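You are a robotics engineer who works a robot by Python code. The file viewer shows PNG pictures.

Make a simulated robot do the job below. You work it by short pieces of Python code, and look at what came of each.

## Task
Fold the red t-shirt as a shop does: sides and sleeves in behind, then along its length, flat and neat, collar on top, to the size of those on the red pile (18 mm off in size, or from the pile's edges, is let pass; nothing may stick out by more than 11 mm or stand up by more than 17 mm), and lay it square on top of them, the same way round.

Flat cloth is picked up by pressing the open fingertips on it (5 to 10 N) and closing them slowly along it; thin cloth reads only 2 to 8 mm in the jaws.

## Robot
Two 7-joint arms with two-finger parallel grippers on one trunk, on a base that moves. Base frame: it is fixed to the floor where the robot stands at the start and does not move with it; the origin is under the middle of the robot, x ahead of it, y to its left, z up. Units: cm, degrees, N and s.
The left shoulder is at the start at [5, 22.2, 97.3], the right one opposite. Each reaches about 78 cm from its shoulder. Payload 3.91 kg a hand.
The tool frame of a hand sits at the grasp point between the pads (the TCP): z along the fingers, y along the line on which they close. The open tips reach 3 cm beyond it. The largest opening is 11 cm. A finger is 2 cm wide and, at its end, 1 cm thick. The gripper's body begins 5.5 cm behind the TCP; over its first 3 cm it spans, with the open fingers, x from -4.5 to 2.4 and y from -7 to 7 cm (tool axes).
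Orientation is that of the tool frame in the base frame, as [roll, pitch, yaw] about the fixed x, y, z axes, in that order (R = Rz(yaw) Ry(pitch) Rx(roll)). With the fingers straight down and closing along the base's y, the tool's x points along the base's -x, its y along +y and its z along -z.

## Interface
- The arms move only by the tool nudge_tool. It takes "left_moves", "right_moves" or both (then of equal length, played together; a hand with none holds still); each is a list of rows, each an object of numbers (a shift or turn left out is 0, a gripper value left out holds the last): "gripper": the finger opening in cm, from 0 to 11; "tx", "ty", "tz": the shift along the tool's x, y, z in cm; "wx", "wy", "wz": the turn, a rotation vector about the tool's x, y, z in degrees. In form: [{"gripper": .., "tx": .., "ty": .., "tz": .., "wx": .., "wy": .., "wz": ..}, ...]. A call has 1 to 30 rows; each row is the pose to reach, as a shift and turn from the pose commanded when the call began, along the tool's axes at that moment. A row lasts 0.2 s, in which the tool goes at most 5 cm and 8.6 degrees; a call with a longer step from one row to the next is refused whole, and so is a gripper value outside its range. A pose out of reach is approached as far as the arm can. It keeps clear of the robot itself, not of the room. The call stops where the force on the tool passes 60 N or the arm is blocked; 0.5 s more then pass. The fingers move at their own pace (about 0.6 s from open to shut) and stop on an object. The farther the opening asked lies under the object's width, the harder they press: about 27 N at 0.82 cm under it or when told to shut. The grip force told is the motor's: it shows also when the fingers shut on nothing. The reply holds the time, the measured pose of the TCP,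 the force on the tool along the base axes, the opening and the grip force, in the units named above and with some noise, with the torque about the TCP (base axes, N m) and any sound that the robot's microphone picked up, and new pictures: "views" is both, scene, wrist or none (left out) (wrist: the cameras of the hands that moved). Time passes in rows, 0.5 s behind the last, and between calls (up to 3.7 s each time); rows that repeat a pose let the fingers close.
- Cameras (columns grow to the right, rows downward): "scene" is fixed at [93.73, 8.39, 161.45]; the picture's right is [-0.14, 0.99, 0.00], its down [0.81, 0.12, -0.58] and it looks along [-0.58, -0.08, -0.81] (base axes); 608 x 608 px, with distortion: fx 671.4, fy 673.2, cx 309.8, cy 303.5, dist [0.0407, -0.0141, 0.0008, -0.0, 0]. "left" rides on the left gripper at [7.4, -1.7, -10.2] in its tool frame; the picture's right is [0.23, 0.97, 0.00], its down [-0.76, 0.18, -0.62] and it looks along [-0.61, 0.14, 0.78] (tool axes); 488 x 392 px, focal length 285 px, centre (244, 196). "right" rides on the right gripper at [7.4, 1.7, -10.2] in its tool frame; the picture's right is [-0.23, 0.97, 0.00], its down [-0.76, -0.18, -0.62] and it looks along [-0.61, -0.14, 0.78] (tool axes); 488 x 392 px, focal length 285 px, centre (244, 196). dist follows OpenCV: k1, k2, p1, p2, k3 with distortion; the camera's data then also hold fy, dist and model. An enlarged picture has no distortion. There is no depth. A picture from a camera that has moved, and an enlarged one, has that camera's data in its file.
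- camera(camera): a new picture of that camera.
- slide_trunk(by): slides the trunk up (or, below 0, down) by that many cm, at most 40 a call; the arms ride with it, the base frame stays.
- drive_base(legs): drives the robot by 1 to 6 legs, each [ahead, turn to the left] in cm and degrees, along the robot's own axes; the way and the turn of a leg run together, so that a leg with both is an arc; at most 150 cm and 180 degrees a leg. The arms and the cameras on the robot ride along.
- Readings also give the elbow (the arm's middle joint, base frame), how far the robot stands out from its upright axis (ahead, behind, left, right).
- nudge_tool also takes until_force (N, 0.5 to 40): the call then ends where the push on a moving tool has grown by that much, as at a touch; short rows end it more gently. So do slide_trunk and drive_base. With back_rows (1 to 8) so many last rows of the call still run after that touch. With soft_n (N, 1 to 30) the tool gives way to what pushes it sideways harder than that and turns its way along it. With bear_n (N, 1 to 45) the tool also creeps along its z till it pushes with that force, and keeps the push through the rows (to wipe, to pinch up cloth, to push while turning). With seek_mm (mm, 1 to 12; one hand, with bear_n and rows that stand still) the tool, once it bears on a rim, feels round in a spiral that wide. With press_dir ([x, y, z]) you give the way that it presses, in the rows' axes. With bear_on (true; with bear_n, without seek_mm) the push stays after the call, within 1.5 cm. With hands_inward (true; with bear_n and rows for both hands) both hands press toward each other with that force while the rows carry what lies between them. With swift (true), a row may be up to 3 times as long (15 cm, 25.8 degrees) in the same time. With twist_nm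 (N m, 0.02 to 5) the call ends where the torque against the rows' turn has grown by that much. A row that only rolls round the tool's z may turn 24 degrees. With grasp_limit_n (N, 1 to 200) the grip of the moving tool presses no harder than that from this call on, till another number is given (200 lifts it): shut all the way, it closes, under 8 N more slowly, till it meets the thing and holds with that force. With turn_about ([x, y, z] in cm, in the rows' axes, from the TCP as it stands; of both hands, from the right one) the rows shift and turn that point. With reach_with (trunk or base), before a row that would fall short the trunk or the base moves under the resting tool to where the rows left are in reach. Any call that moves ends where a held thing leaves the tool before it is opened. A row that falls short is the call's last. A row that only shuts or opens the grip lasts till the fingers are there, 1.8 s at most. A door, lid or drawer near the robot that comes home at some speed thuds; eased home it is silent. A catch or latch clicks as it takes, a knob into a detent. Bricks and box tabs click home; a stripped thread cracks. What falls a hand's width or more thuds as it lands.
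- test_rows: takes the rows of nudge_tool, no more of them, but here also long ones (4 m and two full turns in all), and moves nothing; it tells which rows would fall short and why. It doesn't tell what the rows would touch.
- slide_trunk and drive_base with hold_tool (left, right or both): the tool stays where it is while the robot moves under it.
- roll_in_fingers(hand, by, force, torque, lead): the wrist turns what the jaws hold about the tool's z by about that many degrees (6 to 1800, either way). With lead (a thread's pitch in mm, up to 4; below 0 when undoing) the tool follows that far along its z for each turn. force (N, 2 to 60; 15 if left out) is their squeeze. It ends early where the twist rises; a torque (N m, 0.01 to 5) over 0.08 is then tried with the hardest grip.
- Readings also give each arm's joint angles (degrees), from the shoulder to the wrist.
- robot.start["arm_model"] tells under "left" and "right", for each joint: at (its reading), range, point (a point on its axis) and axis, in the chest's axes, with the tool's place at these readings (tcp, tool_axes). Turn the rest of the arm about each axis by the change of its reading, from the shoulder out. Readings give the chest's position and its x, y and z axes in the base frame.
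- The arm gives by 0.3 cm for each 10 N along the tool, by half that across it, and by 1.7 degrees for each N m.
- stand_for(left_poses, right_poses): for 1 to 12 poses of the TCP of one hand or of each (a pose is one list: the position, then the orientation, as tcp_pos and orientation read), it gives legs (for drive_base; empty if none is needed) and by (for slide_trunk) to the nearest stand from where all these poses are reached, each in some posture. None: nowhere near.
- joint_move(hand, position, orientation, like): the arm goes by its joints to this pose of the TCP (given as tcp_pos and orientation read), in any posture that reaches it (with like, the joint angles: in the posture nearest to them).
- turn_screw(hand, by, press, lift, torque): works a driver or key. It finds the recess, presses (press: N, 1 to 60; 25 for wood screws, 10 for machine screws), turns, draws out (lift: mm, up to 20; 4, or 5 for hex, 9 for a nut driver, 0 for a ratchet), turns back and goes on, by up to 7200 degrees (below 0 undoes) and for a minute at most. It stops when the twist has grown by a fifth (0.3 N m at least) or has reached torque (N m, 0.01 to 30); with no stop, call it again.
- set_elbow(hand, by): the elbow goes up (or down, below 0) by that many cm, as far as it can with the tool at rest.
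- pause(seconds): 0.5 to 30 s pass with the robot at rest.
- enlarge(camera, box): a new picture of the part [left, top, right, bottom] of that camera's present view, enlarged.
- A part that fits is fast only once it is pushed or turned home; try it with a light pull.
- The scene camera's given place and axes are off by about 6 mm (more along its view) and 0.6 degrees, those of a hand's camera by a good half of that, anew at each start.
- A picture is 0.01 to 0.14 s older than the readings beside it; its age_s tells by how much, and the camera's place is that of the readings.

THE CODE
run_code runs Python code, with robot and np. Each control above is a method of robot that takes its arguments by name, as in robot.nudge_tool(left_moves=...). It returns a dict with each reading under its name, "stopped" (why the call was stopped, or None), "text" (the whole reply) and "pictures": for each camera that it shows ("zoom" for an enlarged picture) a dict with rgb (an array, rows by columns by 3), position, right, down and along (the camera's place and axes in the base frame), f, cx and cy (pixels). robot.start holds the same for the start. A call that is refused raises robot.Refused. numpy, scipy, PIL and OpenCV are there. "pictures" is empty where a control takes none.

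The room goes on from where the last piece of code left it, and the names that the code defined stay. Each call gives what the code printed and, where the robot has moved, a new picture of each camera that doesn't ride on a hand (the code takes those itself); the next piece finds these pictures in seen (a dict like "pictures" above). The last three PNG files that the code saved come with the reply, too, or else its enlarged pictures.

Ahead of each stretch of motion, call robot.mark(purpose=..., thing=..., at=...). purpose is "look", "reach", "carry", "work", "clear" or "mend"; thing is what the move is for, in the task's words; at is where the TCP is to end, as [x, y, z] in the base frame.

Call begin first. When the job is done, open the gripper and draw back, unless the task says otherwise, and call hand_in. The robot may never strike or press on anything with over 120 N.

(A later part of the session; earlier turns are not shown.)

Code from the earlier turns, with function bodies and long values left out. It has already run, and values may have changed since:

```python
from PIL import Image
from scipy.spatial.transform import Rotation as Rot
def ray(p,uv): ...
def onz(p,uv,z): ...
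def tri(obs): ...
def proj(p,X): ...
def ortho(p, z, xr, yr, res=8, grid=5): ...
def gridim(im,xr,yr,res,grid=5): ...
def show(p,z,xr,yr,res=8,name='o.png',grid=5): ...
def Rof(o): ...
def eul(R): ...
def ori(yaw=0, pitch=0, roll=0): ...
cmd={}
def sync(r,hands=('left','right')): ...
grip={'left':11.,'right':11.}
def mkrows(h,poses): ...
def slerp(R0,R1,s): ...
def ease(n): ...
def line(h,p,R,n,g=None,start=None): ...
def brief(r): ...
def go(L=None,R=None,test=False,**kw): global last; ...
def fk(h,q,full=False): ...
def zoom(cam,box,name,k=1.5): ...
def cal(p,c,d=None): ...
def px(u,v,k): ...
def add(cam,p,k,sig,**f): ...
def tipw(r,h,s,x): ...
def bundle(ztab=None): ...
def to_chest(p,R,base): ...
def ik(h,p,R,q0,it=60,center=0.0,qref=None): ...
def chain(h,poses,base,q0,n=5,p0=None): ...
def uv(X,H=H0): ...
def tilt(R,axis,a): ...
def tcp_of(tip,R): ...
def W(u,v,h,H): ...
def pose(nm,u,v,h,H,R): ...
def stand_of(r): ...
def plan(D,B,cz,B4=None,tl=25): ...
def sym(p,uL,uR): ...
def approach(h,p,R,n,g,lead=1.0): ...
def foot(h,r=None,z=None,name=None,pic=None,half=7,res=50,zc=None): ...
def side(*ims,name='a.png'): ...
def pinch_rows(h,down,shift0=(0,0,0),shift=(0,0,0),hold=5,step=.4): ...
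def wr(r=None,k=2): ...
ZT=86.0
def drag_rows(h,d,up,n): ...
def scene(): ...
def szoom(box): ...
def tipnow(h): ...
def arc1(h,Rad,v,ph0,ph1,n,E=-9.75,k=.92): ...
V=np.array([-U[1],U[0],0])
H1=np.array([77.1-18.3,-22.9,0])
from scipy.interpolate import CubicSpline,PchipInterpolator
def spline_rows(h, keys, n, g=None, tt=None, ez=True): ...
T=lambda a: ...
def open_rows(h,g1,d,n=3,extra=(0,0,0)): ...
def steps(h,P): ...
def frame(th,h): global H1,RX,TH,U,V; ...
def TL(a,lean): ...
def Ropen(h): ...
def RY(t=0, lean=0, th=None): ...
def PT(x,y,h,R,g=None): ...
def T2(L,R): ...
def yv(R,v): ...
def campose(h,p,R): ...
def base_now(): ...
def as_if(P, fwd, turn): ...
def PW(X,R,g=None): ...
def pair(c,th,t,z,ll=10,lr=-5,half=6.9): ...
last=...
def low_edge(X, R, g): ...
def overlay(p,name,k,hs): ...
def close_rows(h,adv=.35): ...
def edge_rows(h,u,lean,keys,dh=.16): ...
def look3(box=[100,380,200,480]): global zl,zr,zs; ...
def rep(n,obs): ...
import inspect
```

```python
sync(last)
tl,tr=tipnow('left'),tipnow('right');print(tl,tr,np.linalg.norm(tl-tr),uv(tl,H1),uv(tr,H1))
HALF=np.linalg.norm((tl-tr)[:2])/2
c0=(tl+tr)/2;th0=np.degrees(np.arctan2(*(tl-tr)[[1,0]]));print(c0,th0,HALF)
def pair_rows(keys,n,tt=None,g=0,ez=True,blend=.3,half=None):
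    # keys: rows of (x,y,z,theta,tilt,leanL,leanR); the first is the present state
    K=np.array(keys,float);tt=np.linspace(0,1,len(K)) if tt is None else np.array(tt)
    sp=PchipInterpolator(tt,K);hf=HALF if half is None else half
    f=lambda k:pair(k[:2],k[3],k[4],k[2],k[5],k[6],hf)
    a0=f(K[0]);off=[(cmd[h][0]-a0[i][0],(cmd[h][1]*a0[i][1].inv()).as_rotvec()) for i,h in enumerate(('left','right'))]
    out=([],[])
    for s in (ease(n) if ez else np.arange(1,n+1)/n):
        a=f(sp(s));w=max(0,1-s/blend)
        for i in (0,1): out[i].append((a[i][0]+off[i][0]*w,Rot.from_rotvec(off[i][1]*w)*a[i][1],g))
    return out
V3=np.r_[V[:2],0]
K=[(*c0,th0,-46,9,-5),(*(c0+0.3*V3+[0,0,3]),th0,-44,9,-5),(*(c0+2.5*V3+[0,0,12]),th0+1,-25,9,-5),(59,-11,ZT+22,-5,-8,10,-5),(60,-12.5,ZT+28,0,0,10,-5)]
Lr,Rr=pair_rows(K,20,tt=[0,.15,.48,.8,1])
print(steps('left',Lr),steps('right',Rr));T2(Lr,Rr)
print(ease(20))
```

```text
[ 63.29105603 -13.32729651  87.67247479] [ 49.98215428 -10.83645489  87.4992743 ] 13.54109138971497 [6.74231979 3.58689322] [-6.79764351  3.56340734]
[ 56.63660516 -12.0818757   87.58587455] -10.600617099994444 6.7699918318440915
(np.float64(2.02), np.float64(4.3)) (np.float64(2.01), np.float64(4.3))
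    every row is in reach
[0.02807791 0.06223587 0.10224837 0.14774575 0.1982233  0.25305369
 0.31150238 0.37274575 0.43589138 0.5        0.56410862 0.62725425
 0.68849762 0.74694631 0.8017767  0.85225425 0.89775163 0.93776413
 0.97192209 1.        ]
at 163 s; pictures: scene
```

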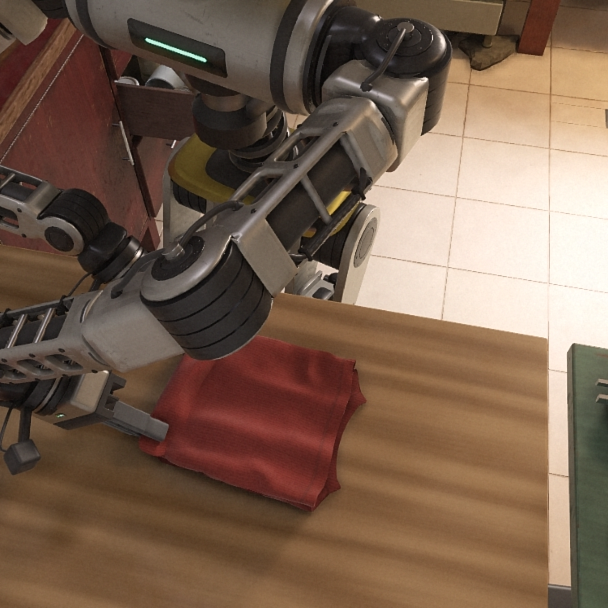

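```python
robot.mark(purpose='carry',thing='red t-shirt',at=[float(x) for x in Lr[-1][0].round(1)])
r=go(Lr,Rr,views='wrist',grasp_limit_n=200);wr(r)
```

```text
t 167.6 stopped None
left [67.37, -12.42, 116.98] [179.8, 10.3, -0.1] F [1.3, 2.8, -2.8] gap 0.72 gf 20.2 J [116.6, 33.1, -96.1, 92.0, 122.8, -99.5, -99.6] el [63.5, 15.2, 131.0]
right [52.97, -12.48, 117.02] [-179.9, -4.7, 0.1] F [-0.7, 0.7, -1.7] gap 0.76 gf 8.0 J [110.9, 1.4, -75.4, 103.4, -70.7, 98.5, 85.9] el [48.0, -40.7, 130.7]
base [24.28, -9.91, -19.7] chest [24.37, -9.84, 119.58] [-43.8, 4.4] out [52.0, 29.0, 43.0, 29.0]
at 168 s; pictures: scene, left.png, right.png
```

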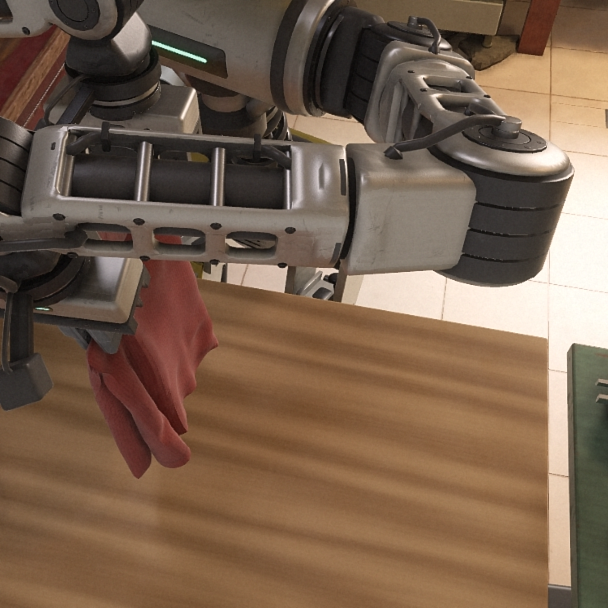

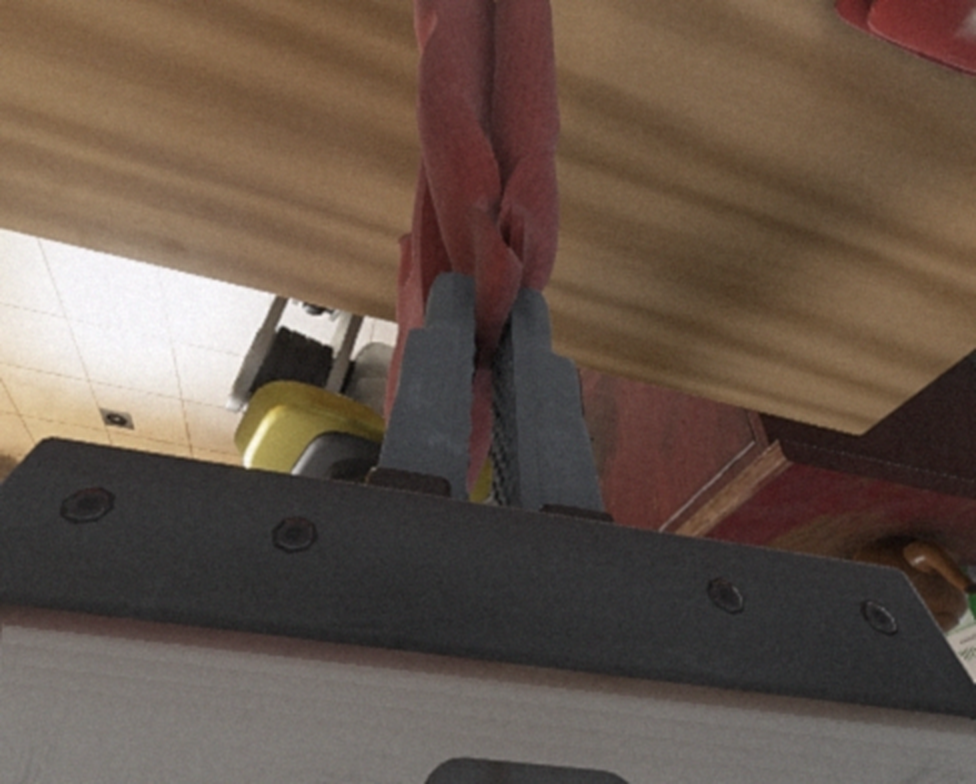

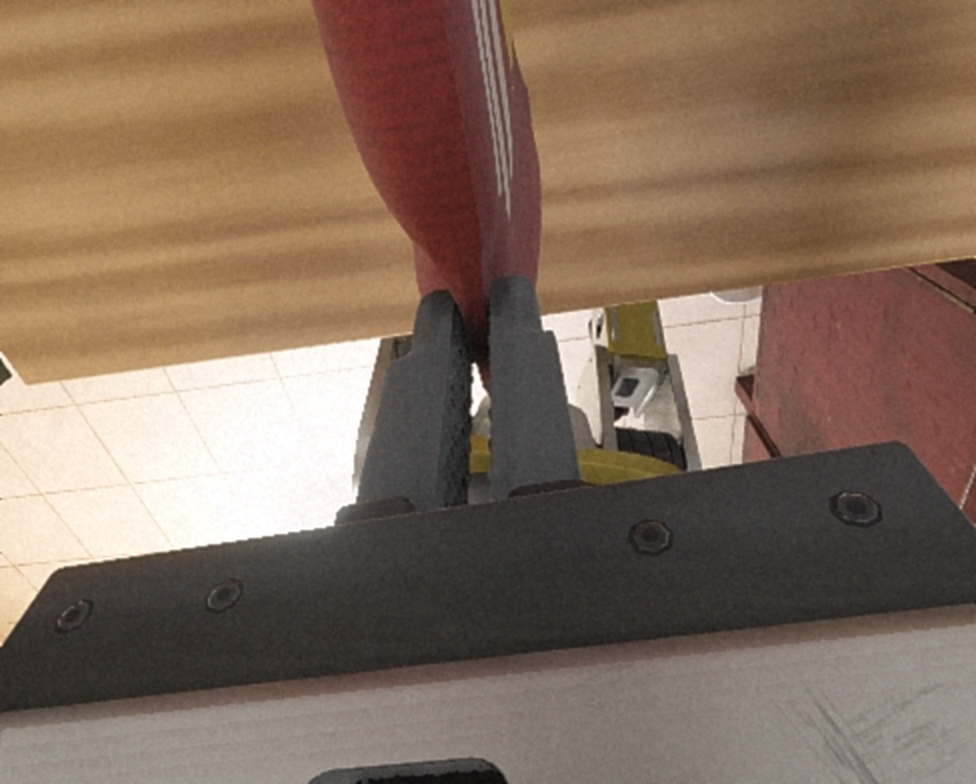

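```python
zs=cal(zoom('scene',[60,290,260,490],'b.png',1.5),'scene')
zl=cal(zoom('left',[170,0,330,160],'a.png',1.5),'left')
print(zs['rgb'].shape)
```

```text
(608, 608, 3)
at 168 s; pictures: b.png, a.png
```

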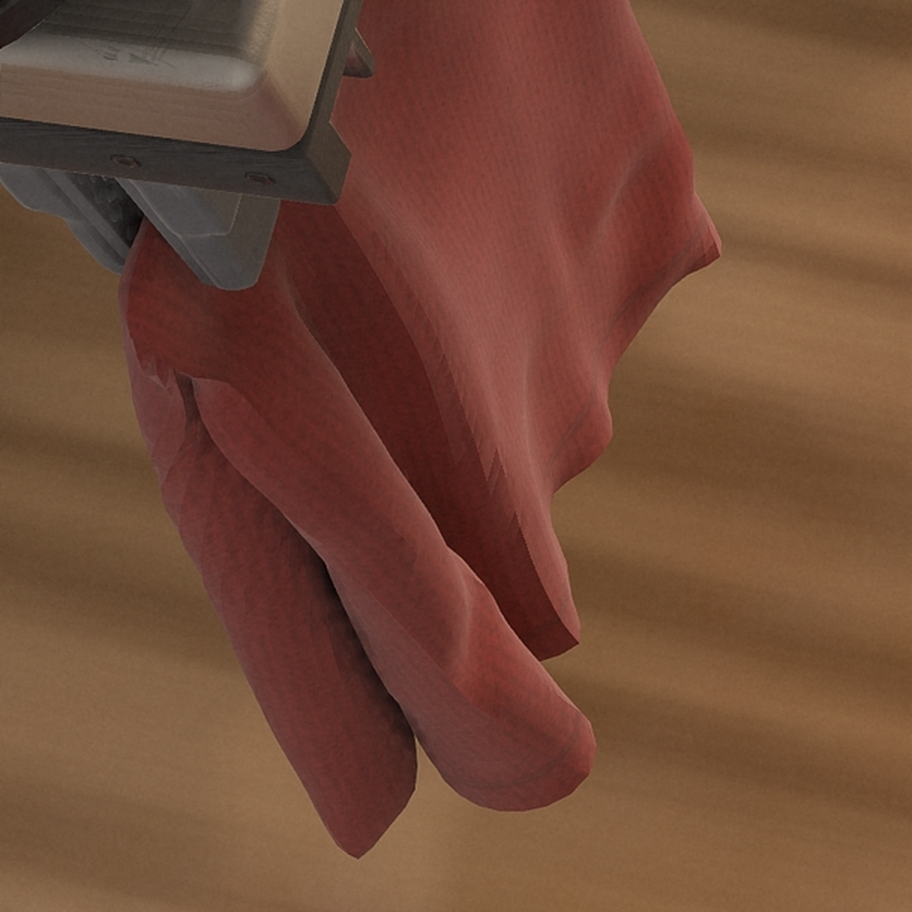

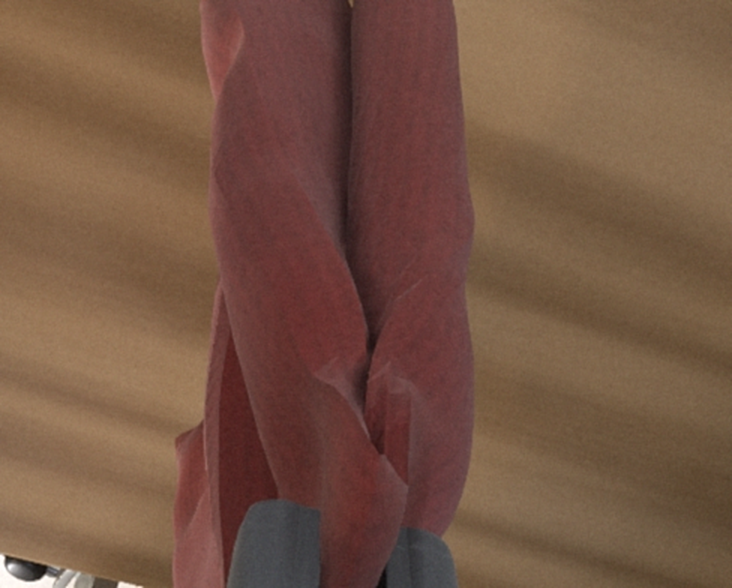

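```python
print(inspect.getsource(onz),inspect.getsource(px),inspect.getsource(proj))
def ray(p,u,v):
    d=np.array(p['along'])+np.array(p['right'])*(u-p['cx'])/p['f']+np.array(p['down'])*(v-p['cy'])/p['f'];return np.array(p['position']),d/np.linalg.norm(d)
def onx(p,uv_,x):
    o,d=ray(p,*uv_);return o+d*(x-o[0])/d[0]
for nm,q,xs in [('shoulder',(357,857),(68.5,69.5,70)),('hem corner',(520,810),(68,69,70)),('hem near',(720,255),(50,50.5,51.5)),('nose corner',(135,330),(69,69.7))]:
    print(nm,[onx(zs,px(*q,1.5),x).round(1) for x in xs])
print(tipnow('left'),tipnow('right'))
```

```text
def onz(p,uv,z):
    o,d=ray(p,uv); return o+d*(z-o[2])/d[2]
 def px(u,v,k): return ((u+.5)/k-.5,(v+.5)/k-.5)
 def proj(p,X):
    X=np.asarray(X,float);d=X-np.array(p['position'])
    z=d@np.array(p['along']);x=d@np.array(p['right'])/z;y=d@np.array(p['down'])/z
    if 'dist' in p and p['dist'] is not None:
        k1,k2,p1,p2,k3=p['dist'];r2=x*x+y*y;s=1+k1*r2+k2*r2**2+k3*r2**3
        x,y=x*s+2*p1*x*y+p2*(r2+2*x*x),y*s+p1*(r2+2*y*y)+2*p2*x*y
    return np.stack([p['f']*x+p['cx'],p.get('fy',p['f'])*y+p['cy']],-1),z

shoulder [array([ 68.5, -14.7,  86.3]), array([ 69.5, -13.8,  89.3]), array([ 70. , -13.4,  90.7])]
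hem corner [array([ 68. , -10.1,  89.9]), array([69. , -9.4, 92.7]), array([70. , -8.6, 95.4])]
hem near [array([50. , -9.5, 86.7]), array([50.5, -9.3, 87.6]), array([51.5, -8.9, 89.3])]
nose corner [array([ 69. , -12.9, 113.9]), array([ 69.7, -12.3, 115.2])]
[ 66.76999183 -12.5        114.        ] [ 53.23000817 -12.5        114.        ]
at 168 s; pictures: none, as the robot has not moved
```

```python
def ray(p,uv_):
    x=(uv_[0]-p['cx'])/p['f'];y=(uv_[1]-p['cy'])/p.get('fy',p['f'])
    if 'dist' in p and p['dist'] is not None:
        import cv2
        x,y=cv2.undistortPoints(np.array([[[x,y]]],float),np.eye(3),np.array(p['dist'],float))[0,0]
    d=np.array(p['along'])+np.array(p['right'])*x+np.array(p['down'])*y
    return np.array(p['position'],float),d/np.linalg.norm(d)
def onx(p,uv_,x):
    o,d=ray(p,uv_);return o+d*(x-o[0])/d[0]
sync(last)
HALF=6.9;YC=-40.6
K=[(60,-12.5,ZT+28,0,0,10,-5),(67,-27,ZT+31,40,10,10,-5),(78,-38,ZT+31.5,78,35,10,-5),(88,YC,ZT+31,90,60,10,-5),(95,YC,ZT+28.5,90,72,10,-5)]
Lc,Rc=pair_rows(K,28,tt=[0,.3,.6,.83,1])
print(steps('left',Lc),steps('right',Rc));T2(Lc,Rc)
for tend in (50,58,65):
    S=[pair((x,YC),90,t,z) for x,z,t in [(95,110,72),(92.5,108,72),(86,104.5,70),(80.3,99.5,(70+tend)/2),(76,94.5,tend),(72.2,91.4,tend),(68,91.4,tend)]]
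    P=[(Lc[i],Rc[i]) for i in range(3,28,4)]+S
    print(tend);T2([p[0] for p in P],[p[1] for p in P])
```

```text
(np.float64(1.64), np.float64(7.55)) (np.float64(3.16), np.float64(7.55))
    every row is in reach
50
    every row is in reach
58
    every row is in reach
65
    every row is in reach
at 168 s; pictures: scene
```

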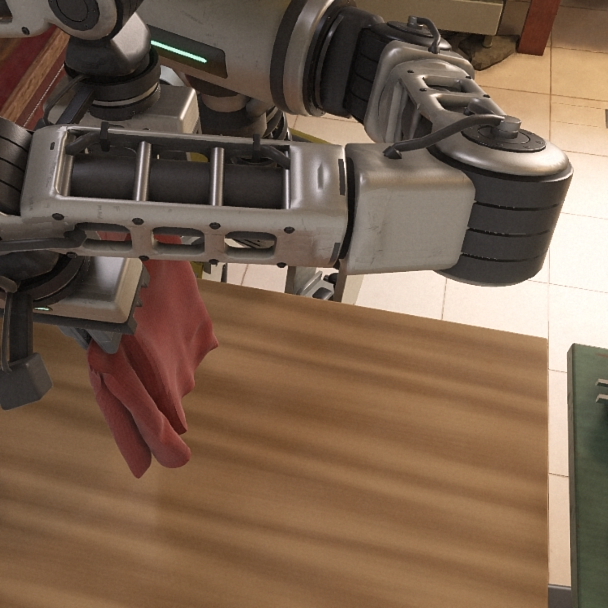

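```python
robot.mark(purpose='carry',thing='red t-shirt',at=[float(x) for x in Lc[-1][0].round(1)])
r=go(Lc,Rc,views='wrist');wr(r)
```

```text
t 174.5 stopped None
left [92.14, -33.28, 115.45] [107.6, 3.0, 80.5] F [0.9, 3.0, -1.9] gap 0.68 gf 19.6 J [106.7, -5.5, -122.6, 51.2, 47.2, -54.5, 8.0] el [61.9, -4.6, 127.0]
right [92.02, -47.93, 115.58] [107.4, -1.3, 94.7] F [0.6, 2.8, 2.4] gap 0.72 gf 6.6 J [86.2, 21.0, -75.9, 47.7, -102.7, 24.4, -87.1] el [45.3, -50.4, 118.2]
base [24.28, -9.91, -19.7] chest [24.35, -9.87, 119.6] [-43.8, 4.4] out [80.0, 29.0, 29.0, 38.0]
at 175 s; pictures: scene, left.png, right.png
```

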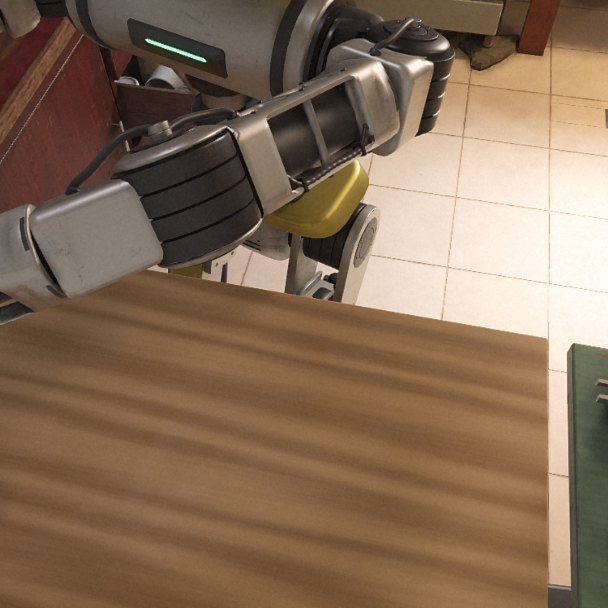

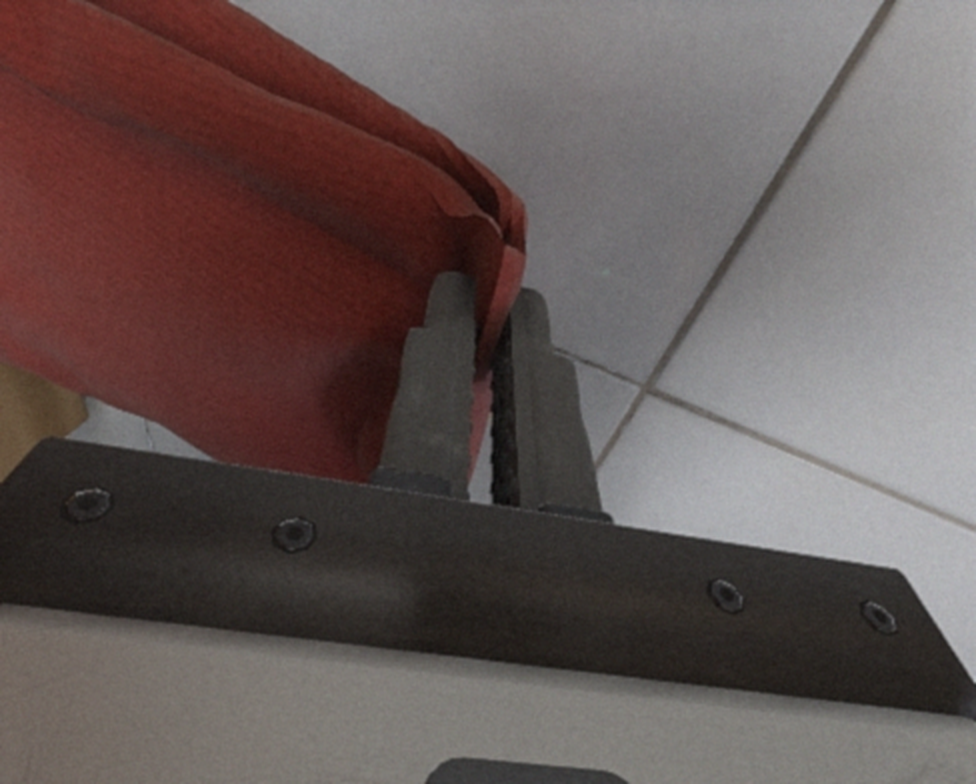

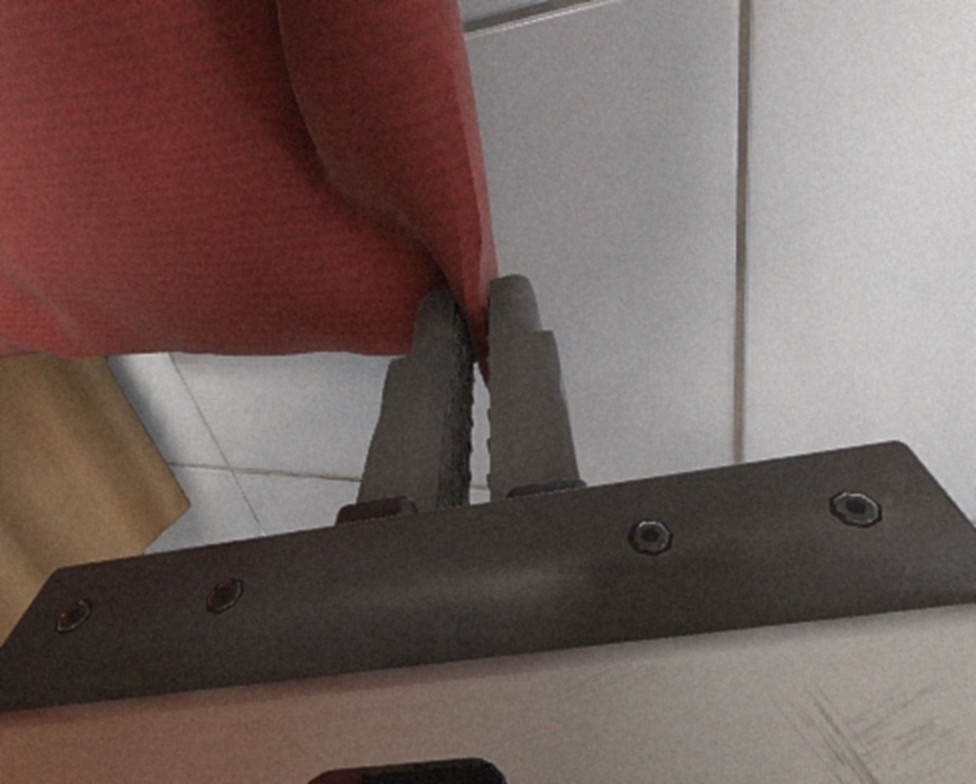

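```python
pl=cal(r['pictures']['left'],'left');pr=cal(r['pictures']['right'],'right')
def ony(p,uv_,y):
    o,d=ray(p,uv_);return o+d*(y-o[1])/d[1]
print('right edge from right cam',[ony(pr,px(*q,2),-50.4).round(1) for q in [(0,355),(200,355),(400,352)]])
print('right edge from left cam',[ony(pl,px(*q,2),-50.4).round(1) for q in [(0,358),(90,398),(215,458)]])
print('left edges from left cam',[ony(pl,px(*q,2),-30.8).round(1) for q in [(228,0),(90,0),(400,110),(500,175),(520,230),(510,255)]])
print('table corner',onz(pr,px(190,507,2),ZT).round(1),onz(pr,px(108,355,2),ZT).round(1),onz(pl,px(85,425,2),ZT).round(1))
print(mkrows('right',[cmd['right']+(0,)]),grip)
```

```text
right edge from right cam [array([ 98.4, -50.4,  84.4]), array([ 97.7, -50.4,  99.8]), array([ 97.5, -50.4, 109.8])]
right edge from left cam [array([ 95.9, -50.4,  90.3]), array([ 96. , -50.4,  95.7]), array([ 95.9, -50.4, 103.2])]
left edges from left cam [array([100.2, -30.8, 103.4]), array([ 96.9, -30.8, 101.6]), array([ 97.6, -30.8, 110.4]), array([ 96.4, -30.8, 113.8]), array([ 94.4, -30.8, 115. ]), array([ 93.4, -30.8, 115.1])]
table corner [101.1 -64.7  86. ] [102.4 -53.   86. ] [100.6 -64.6  86. ]
[{'tx': 0.0, 'ty': 0.0, 'tz': 0.0, 'wx': 0.0, 'wy': 0.0, 'wz': 0.0, 'gripper': 0.0}] {'left': 0, 'right': 0}
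at 175 s; pictures: none, as the robot has not moved
```

```python
sync(last)
K=[(95,YC,114.5,90,72,10,-5),(94.6,YC,110.8,90,72,10,-5),(92.2,YC,107.8,90,72,10,-5),(86,YC,104.2,90,70,10,-5),(80.5,YC,99.5,90,67,10,-5),(76.6,YC,95,90,64,10,-5),(74.6,YC,93.2,90,63,10,-5)]
d=np.r_[0,np.cumsum(np.linalg.norm(np.diff(np.array(K)[:,:3],axis=0),axis=1))];tt=d/d[-1]
Ll,Rl=pair_rows(K,26,tt=tt)
print(steps('left',Ll),steps('right',Rl));T2(Ll,Rl)
robot.mark(purpose='carry',thing='red t-shirt',at=[float(x) for x in Ll[-1][0].round(1)])
r=go(Ll,Rl,views='wrist');wr(r)
```

```text
(np.float64(1.5), np.float64(0.68)) (np.float64(1.5), np.float64(0.68))
    every row is in reach
t 181.4 stopped None
left [72.05, -33.05, 94.48] [116.3, 4.3, 80.9] F [3.0, 3.8, -1.5] gap 0.68 gf 19.3 J [88.6, -8.0, -121.8, 83.1, 29.7, -83.8, 37.0] el [62.1, -6.0, 117.9]
right [71.91, -47.61, 94.73] [116.8, -2.3, 94.2] F [2.2, 3.1, 0.7] gap 0.7 gf 6.9 J [47.6, 52.5, -65.0, 99.6, -152.5, 26.9, -45.7] el [28.0, -58.71, 107.1]
base [24.28, -9.91, -19.7] chest [24.36, -9.86, 119.63] [-43.8, 4.4] out [61.0, 29.0, 29.0, 52.0]
at 181 s; pictures: scene, left.png, right.png
```

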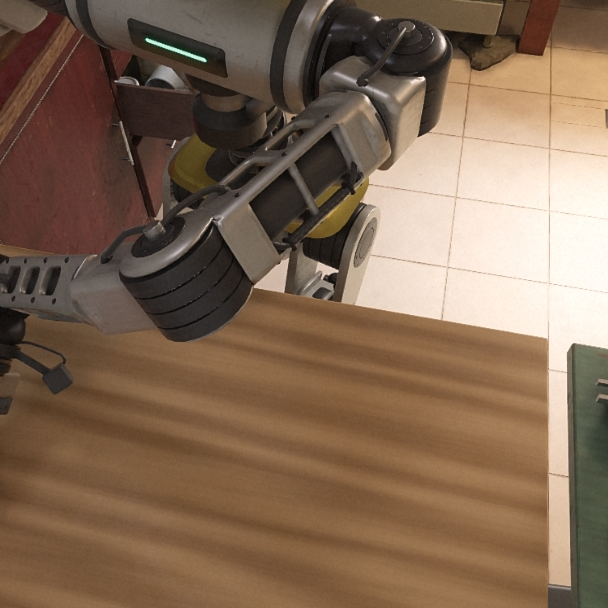

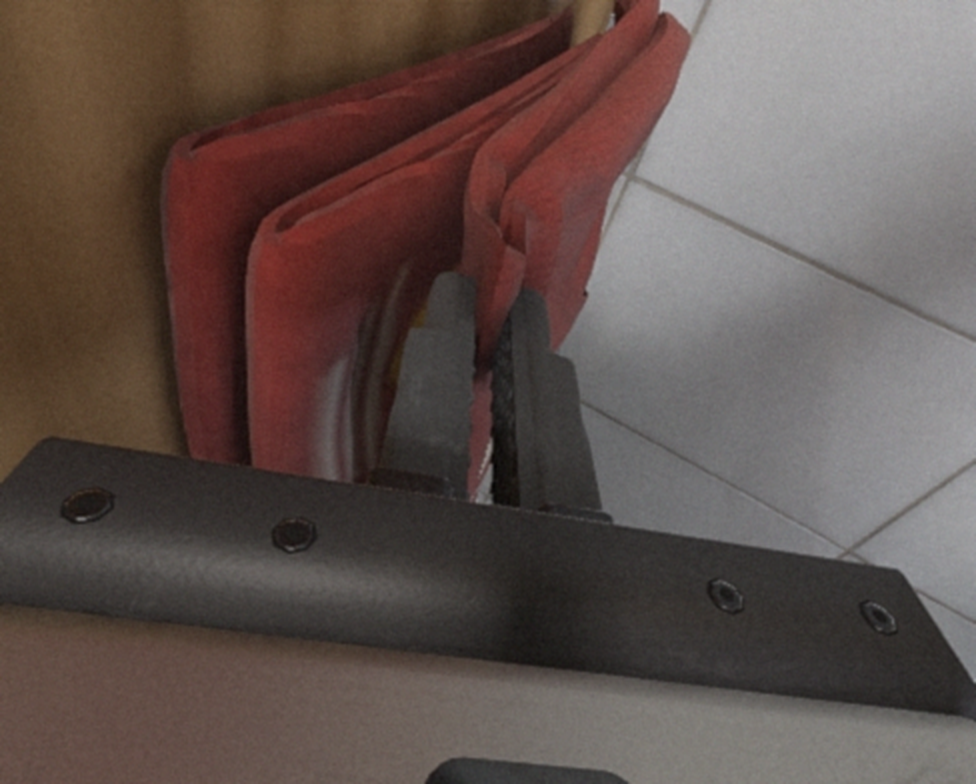

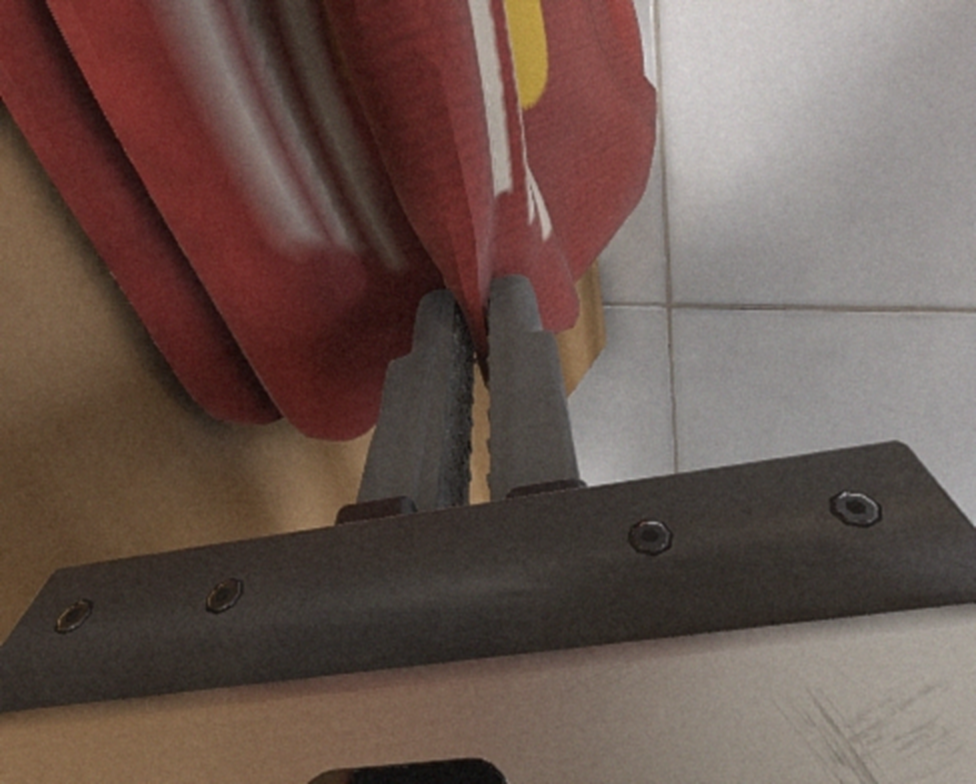

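```python
pl=cal(r['pictures']['left'],'left');pr=cal(r['pictures']['right'],'right');PL1,PR1=pl,pr
zl=cal(zoom('left',[200,0,360,160],'a.png',2),'left');zr=cal(zoom('right',[200,0,360,200],'c.png',2),'right')
print(pl['position'],pr['position'],zl['rgb'].shape,zr['rgb'].shape)
im=Image.fromarray(pl['rgb']).resize((976,784),Image.LANCZOS);from PIL import ImageDraw
def box3(im,p,k,z,col,x0=70.5,x1=95,y0=-50.5,y1=-31):
    d=ImageDraw.Draw(im);P=[(x0,y0),(x0,y1),(x1,y1),(x1,y0),(x0,y0)]
    for a,b in zip(P,P[1:]):
        X=np.array([[a[0]+(b[0]-a[0])*s,a[1]+(b[1]-a[1])*s,z] for s in np.linspace(0,1,30)]);q,zz=proj(p,X)
        d.line([tuple((u+.5)*k-.5) for u,w in zip(q,zz) if w>1],fill=col)
im2=Image.fromarray(pr['rgb']).resize((976,784),Image.LANCZOS)
for I,p in ((im,pl),(im2,pr)):
    box3(I,p,2,87,'cyan');box3(I,p,2,89,'lime');box3(I,p,2,91,'yellow')
o=Image.new('RGB',(976,1040));o.paste(im.crop((0,0,976,520)),(0,0));o.paste(im2.crop((0,0,976,520)),(0,520));o.save('b.png')
```

```text
[ 63.48976905 -23.66255186  97.0851931 ] [ 63.21435604 -40.91683181 101.25768989] (392, 488, 3) (392, 488, 3)
at 186 s; pictures: a.png, c.png, b.png
```

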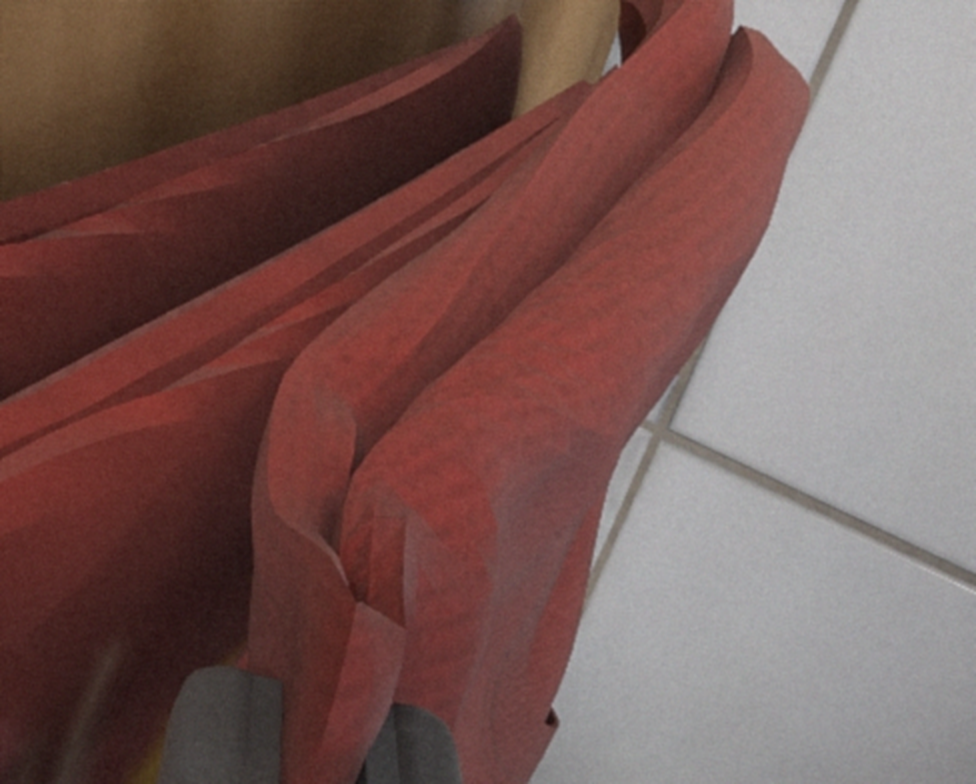

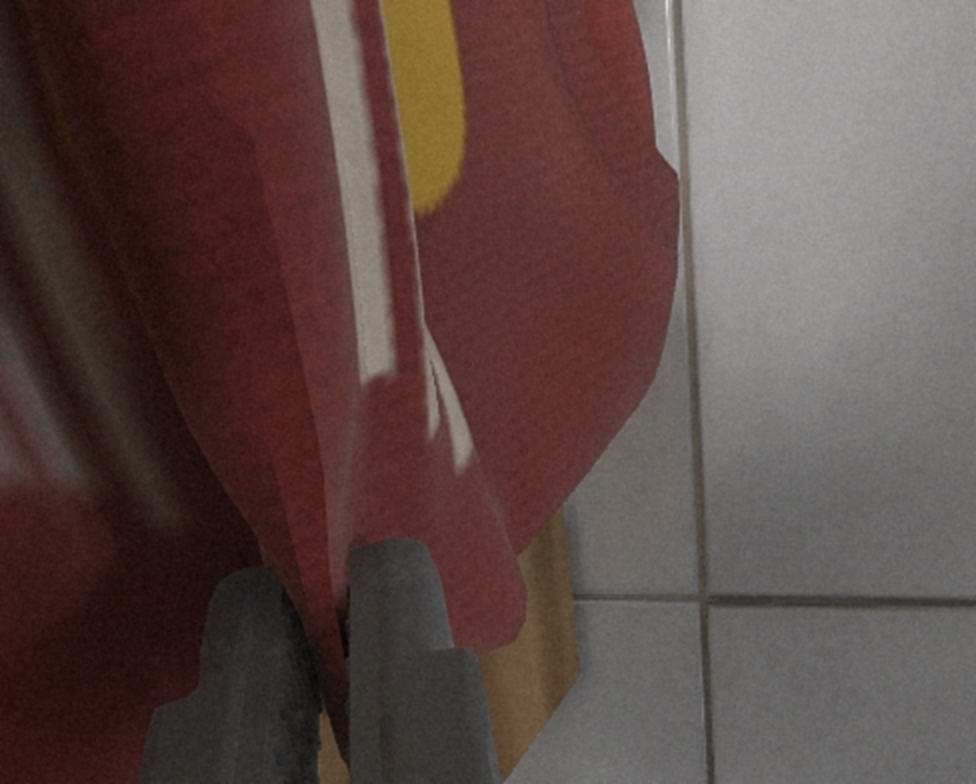

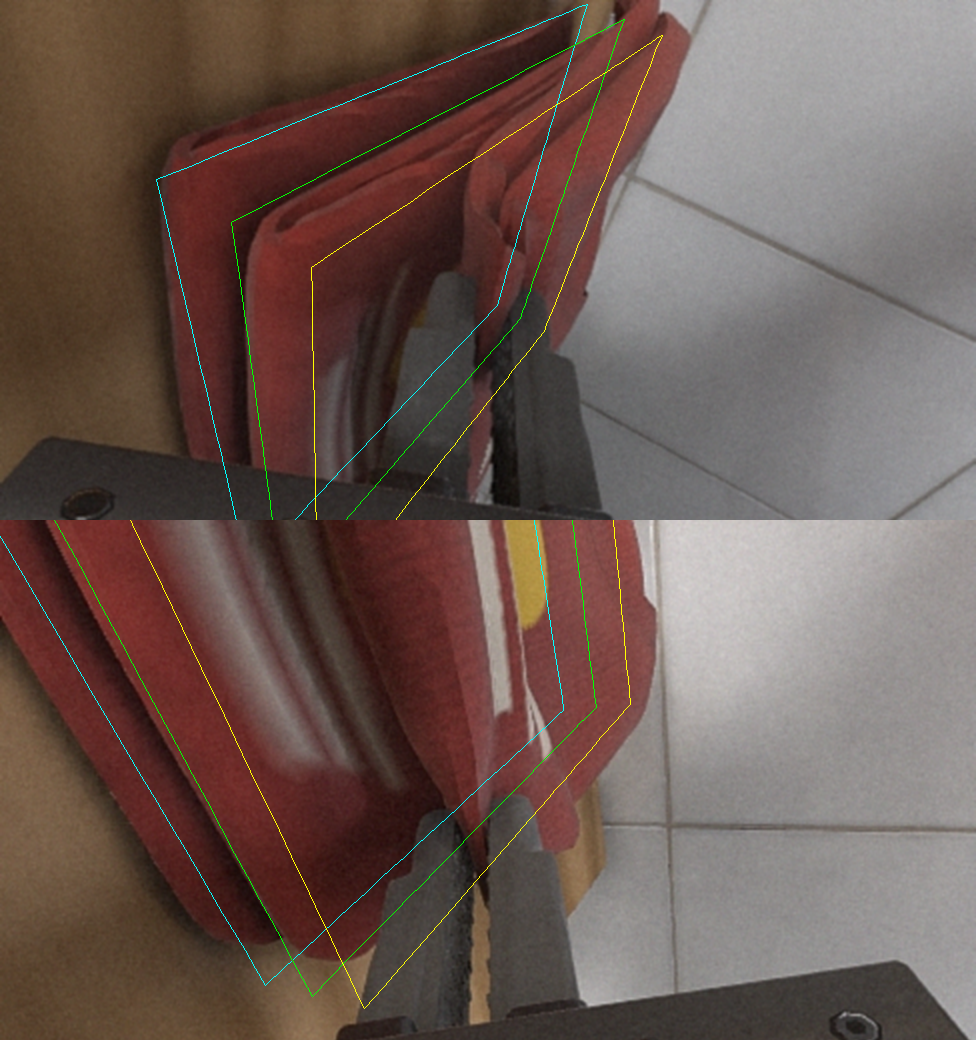

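```python
def rep(p,k,items):
    for nm,q,zs_ in items: print(nm,[tuple(onz(p,px(*q,k),z).round(1)) for z in zs_])
np.set_printoptions(legacy='1.25')
rep(zl,2,[('lower pile shoulder',(515,15),(86.5,87,87.5)),('upper pile shoulder',(587,82),(88.3,88.8,89.3)),('hem edge a',(620,65),(89.5,90,90.5)),('hem edge top',(660,0),(90,90.5,91)),('hem back',(620,0),(89.5,90,90.5)),
 ('hem mid',(480,210),(90,90.5,91)),('hem near',(290,365),(91,91.5,92)),('shoulder',(742,28),(91,91.5,92)),('shoulder2',(808,90),(91.5,92,92.5))])
rep(pl,2,[('upper nose L corner',(262,222),(88.8,89.3)),('upper nose',(248,400),(88.8,89.3)),('lower nose L corner',(178,143),(86.8,87.3)),('lower nose',(175,400),(86.8,87.3))])
rep(pr,2,[('upper nose',(47,0),(88.8,89.3)),('upper nose',(200,270),(88.8,89.3)),('upper R corner',(330,440),(88.8,89.3)),('lower nose',(0,100),(86.5,87)),('lower R corner',(230,420),(86.8,87.3)),('neck R',(656,90),(91,91.5,92)),('shoulder R',(643,197),(91,91.5,92)),('R edge',(580,280),(91,91.5,92)),('R edge near',(572,330),(92,92.5,93))])
print('neck R',tri([(pl,px(586,293,2)),(pr,px(654,87,2))]))
```

```text
lower pile shoulder [(94.2, -31.2, 86.5), (92.8, -30.8, 87.0), (91.3, -30.5, 87.5)]
upper pile shoulder [(94.3, -31.8, 88.3), (92.5, -31.3, 88.8), (90.8, -30.8, 89.3)]
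hem edge a [(91.8, -30.7, 89.5), (89.9, -30.2, 90.0), (88.0, -29.7, 90.5)]
hem edge top [(91.0, -29.4, 90.0), (89.1, -29.0, 90.5), (87.1, -28.6, 91.0)]
hem back [(90.4, -29.5, 89.5), (88.7, -29.1, 90.0), (86.9, -28.7, 90.5)]
hem mid [(84.9, -31.4, 90.0), (83.4, -30.8, 90.5), (81.9, -30.3, 91.0)]
hem near [(77.1, -30.8, 91.0), (76.0, -30.2, 91.5), (74.9, -29.6, 92.0)]
shoulder [(93.4, -29.8, 91.0), (90.9, -29.3, 91.5), (88.5, -28.8, 92.0)]
shoulder2 [(100.2, -31.8, 91.5), (96.9, -31.1, 92.0), (93.6, -30.3, 92.5)]
upper nose L corner [(71.5, -31.6, 88.8), (71.0, -31.1, 89.3)]
upper nose [(70.4, -36.7, 88.8), (70.0, -35.9, 89.3)]
lower nose L corner [(71.3, -30.6, 86.8), (70.9, -30.2, 87.3)]
lower nose [(69.6, -37.5, 86.8), (69.3, -36.9, 87.3)]
upper nose [(70.5, -39.0, 88.8), (70.2, -39.1, 89.3)]
upper nose [(70.6, -44.2, 88.8), (70.3, -44.1, 89.3)]
upper R corner [(71.7, -50.2, 88.8), (71.4, -49.8, 89.3)]
lower nose [(69.9, -40.1, 86.5), (69.6, -40.2, 87.0)]
lower R corner [(70.4, -48.7, 86.8), (70.1, -48.4, 87.3)]
neck R [(101.4, -47.0, 91.0), (99.6, -46.7, 91.5), (97.7, -46.4, 92.0)]
shoulder R [(97.1, -52.0, 91.0), (95.5, -51.4, 91.5), (93.8, -50.9, 92.0)]
R edge [(86.3, -52.1, 91.0), (85.2, -51.6, 91.5), (84.1, -51.0, 92.0)]
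R edge near [(82.5, -52.5, 92.0), (81.5, -51.9, 92.5), (80.4, -51.3, 93.0)]
neck R (array([ 94.91, -45.83,  92.67]), [0.0, 0.0])
at 186 s; pictures: none, as the robot has not moved
```

```python
def onplane(p,uv_,X0,n):
    o,d=ray(p,uv_);return o+d*((X0-o)@n)/(d@n)
zl2=cal(zoom('left',[200,90,300,250],'a.png',2),'left');zr2=cal(zoom('right',[190,110,290,230],'c.png',2),'right')
overlay(zl2,'a.png',2,['left']);overlay(zr2,'c.png',2,['right'])
# neck width from the scene picture taken on the table
try:
    sc=cal(seen['scene'],'scene');a=onz(sc,(367,400),86.4);b=onz(sc,(341,487),86.4);print(a,b,np.linalg.norm(a-b),uv(a,H1),uv(b,H1))
    for q in [(355,362),(313,509),(140,447)]: print(q,uv(onz(sc,q,87.2),H1))
except Exception as e: print(e)
```

```text
[54.82090265 10.39418088 86.4       ] [66.22877218  8.46967792 86.4       ] 11.569062139864128 [-5.98484773 25.32329575] [ 5.5819868  25.55031505]
(355, 362) [-10.23345348  22.45281305]
(313, 509) [ 9.25680747 23.40772681]
(140, 447) [8.91865237 1.92117664]
at 190 s; pictures: a.png, c.png
```

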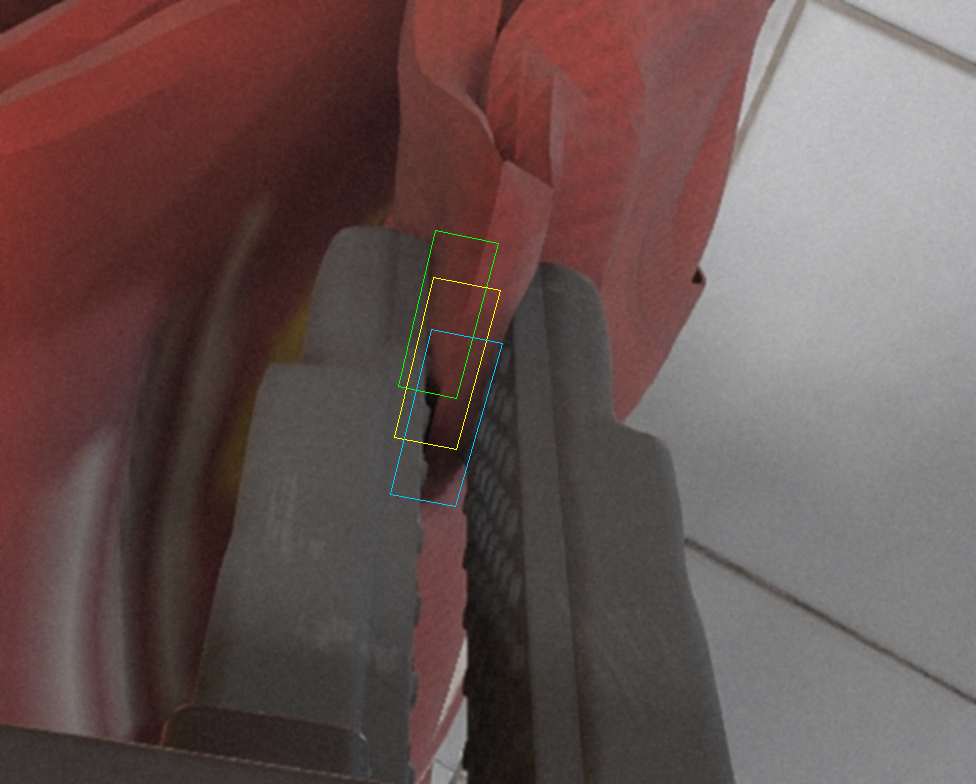

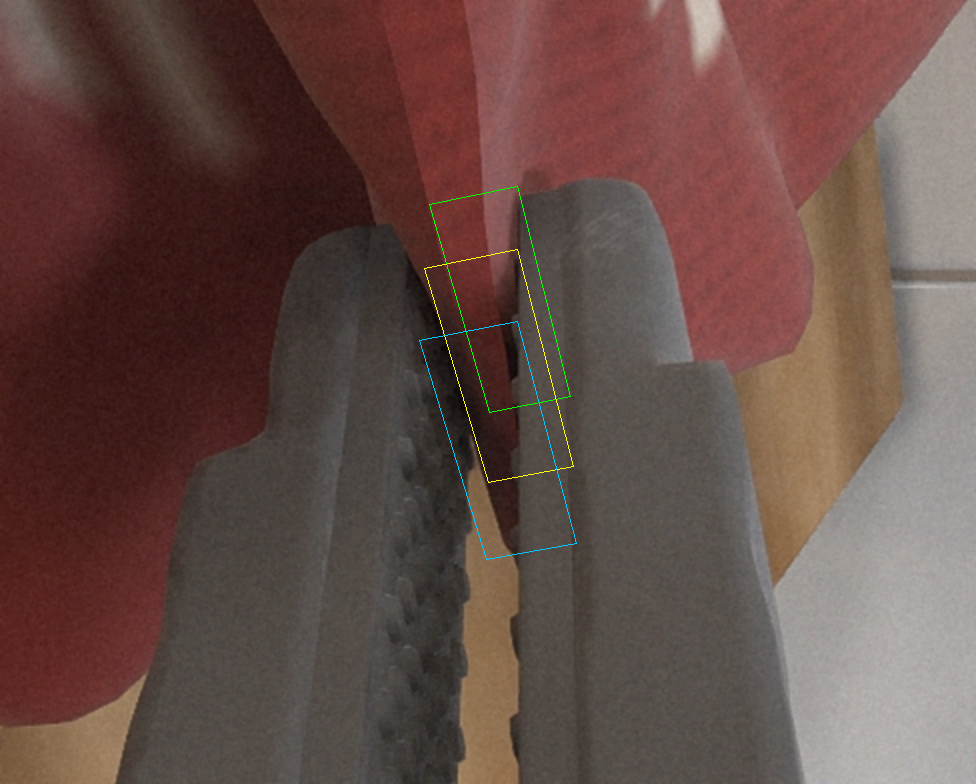

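```python
sync(last)
K=[(74.6,YC,93.2,90,63,10,-5),(73.2,-40.68,92.2,89.3,65,10,-5),(71.9,-40.75,91.65,89,66,10,-5)]
Lf,Rf=pair_rows(K,7)
print(steps('left',Lf),steps('right',Rf));T2(Lf,Rf)
robot.mark(purpose='carry',thing='red t-shirt',at=[float(x) for x in Lf[-1][0].round(1)])
r=go(Lf,Rf,views='wrist');wr(r)
PL2=cal(r['pictures']['left'],'left');PR2=cal(r['pictures']['right'],'right')
```

```text
(0.59, 0.59) (0.64, 0.64)
    every row is in reach
t 195.8 stopped None
left [69.27, -33.31, 92.86] [114.2, 4.1, 80.1] F [2.5, 1.0, -2.4] gap 0.68 gf 19.4 J [83.5, -9.5, -121.0, 83.9, 24.0, -89.3, 37.8] el [61.39, -6.6, 115.3]
right [69.01, -47.9, 92.87] [114.5, -2.0, 93.9] F [2.8, 3.2, 0.9] gap 0.72 gf 6.7 J [31.6, 52.8, -51.0, 103.4, -158.0, 25.1, -49.2] el [24.3, -57.7, 103.9]
base [24.28, -9.91, -19.7] chest [24.36, -9.86, 119.63] [-43.8, 4.4] out [58.0, 29.0, 29.0, 52.0]
at 196 s; pictures: scene, left.png, right.png
```

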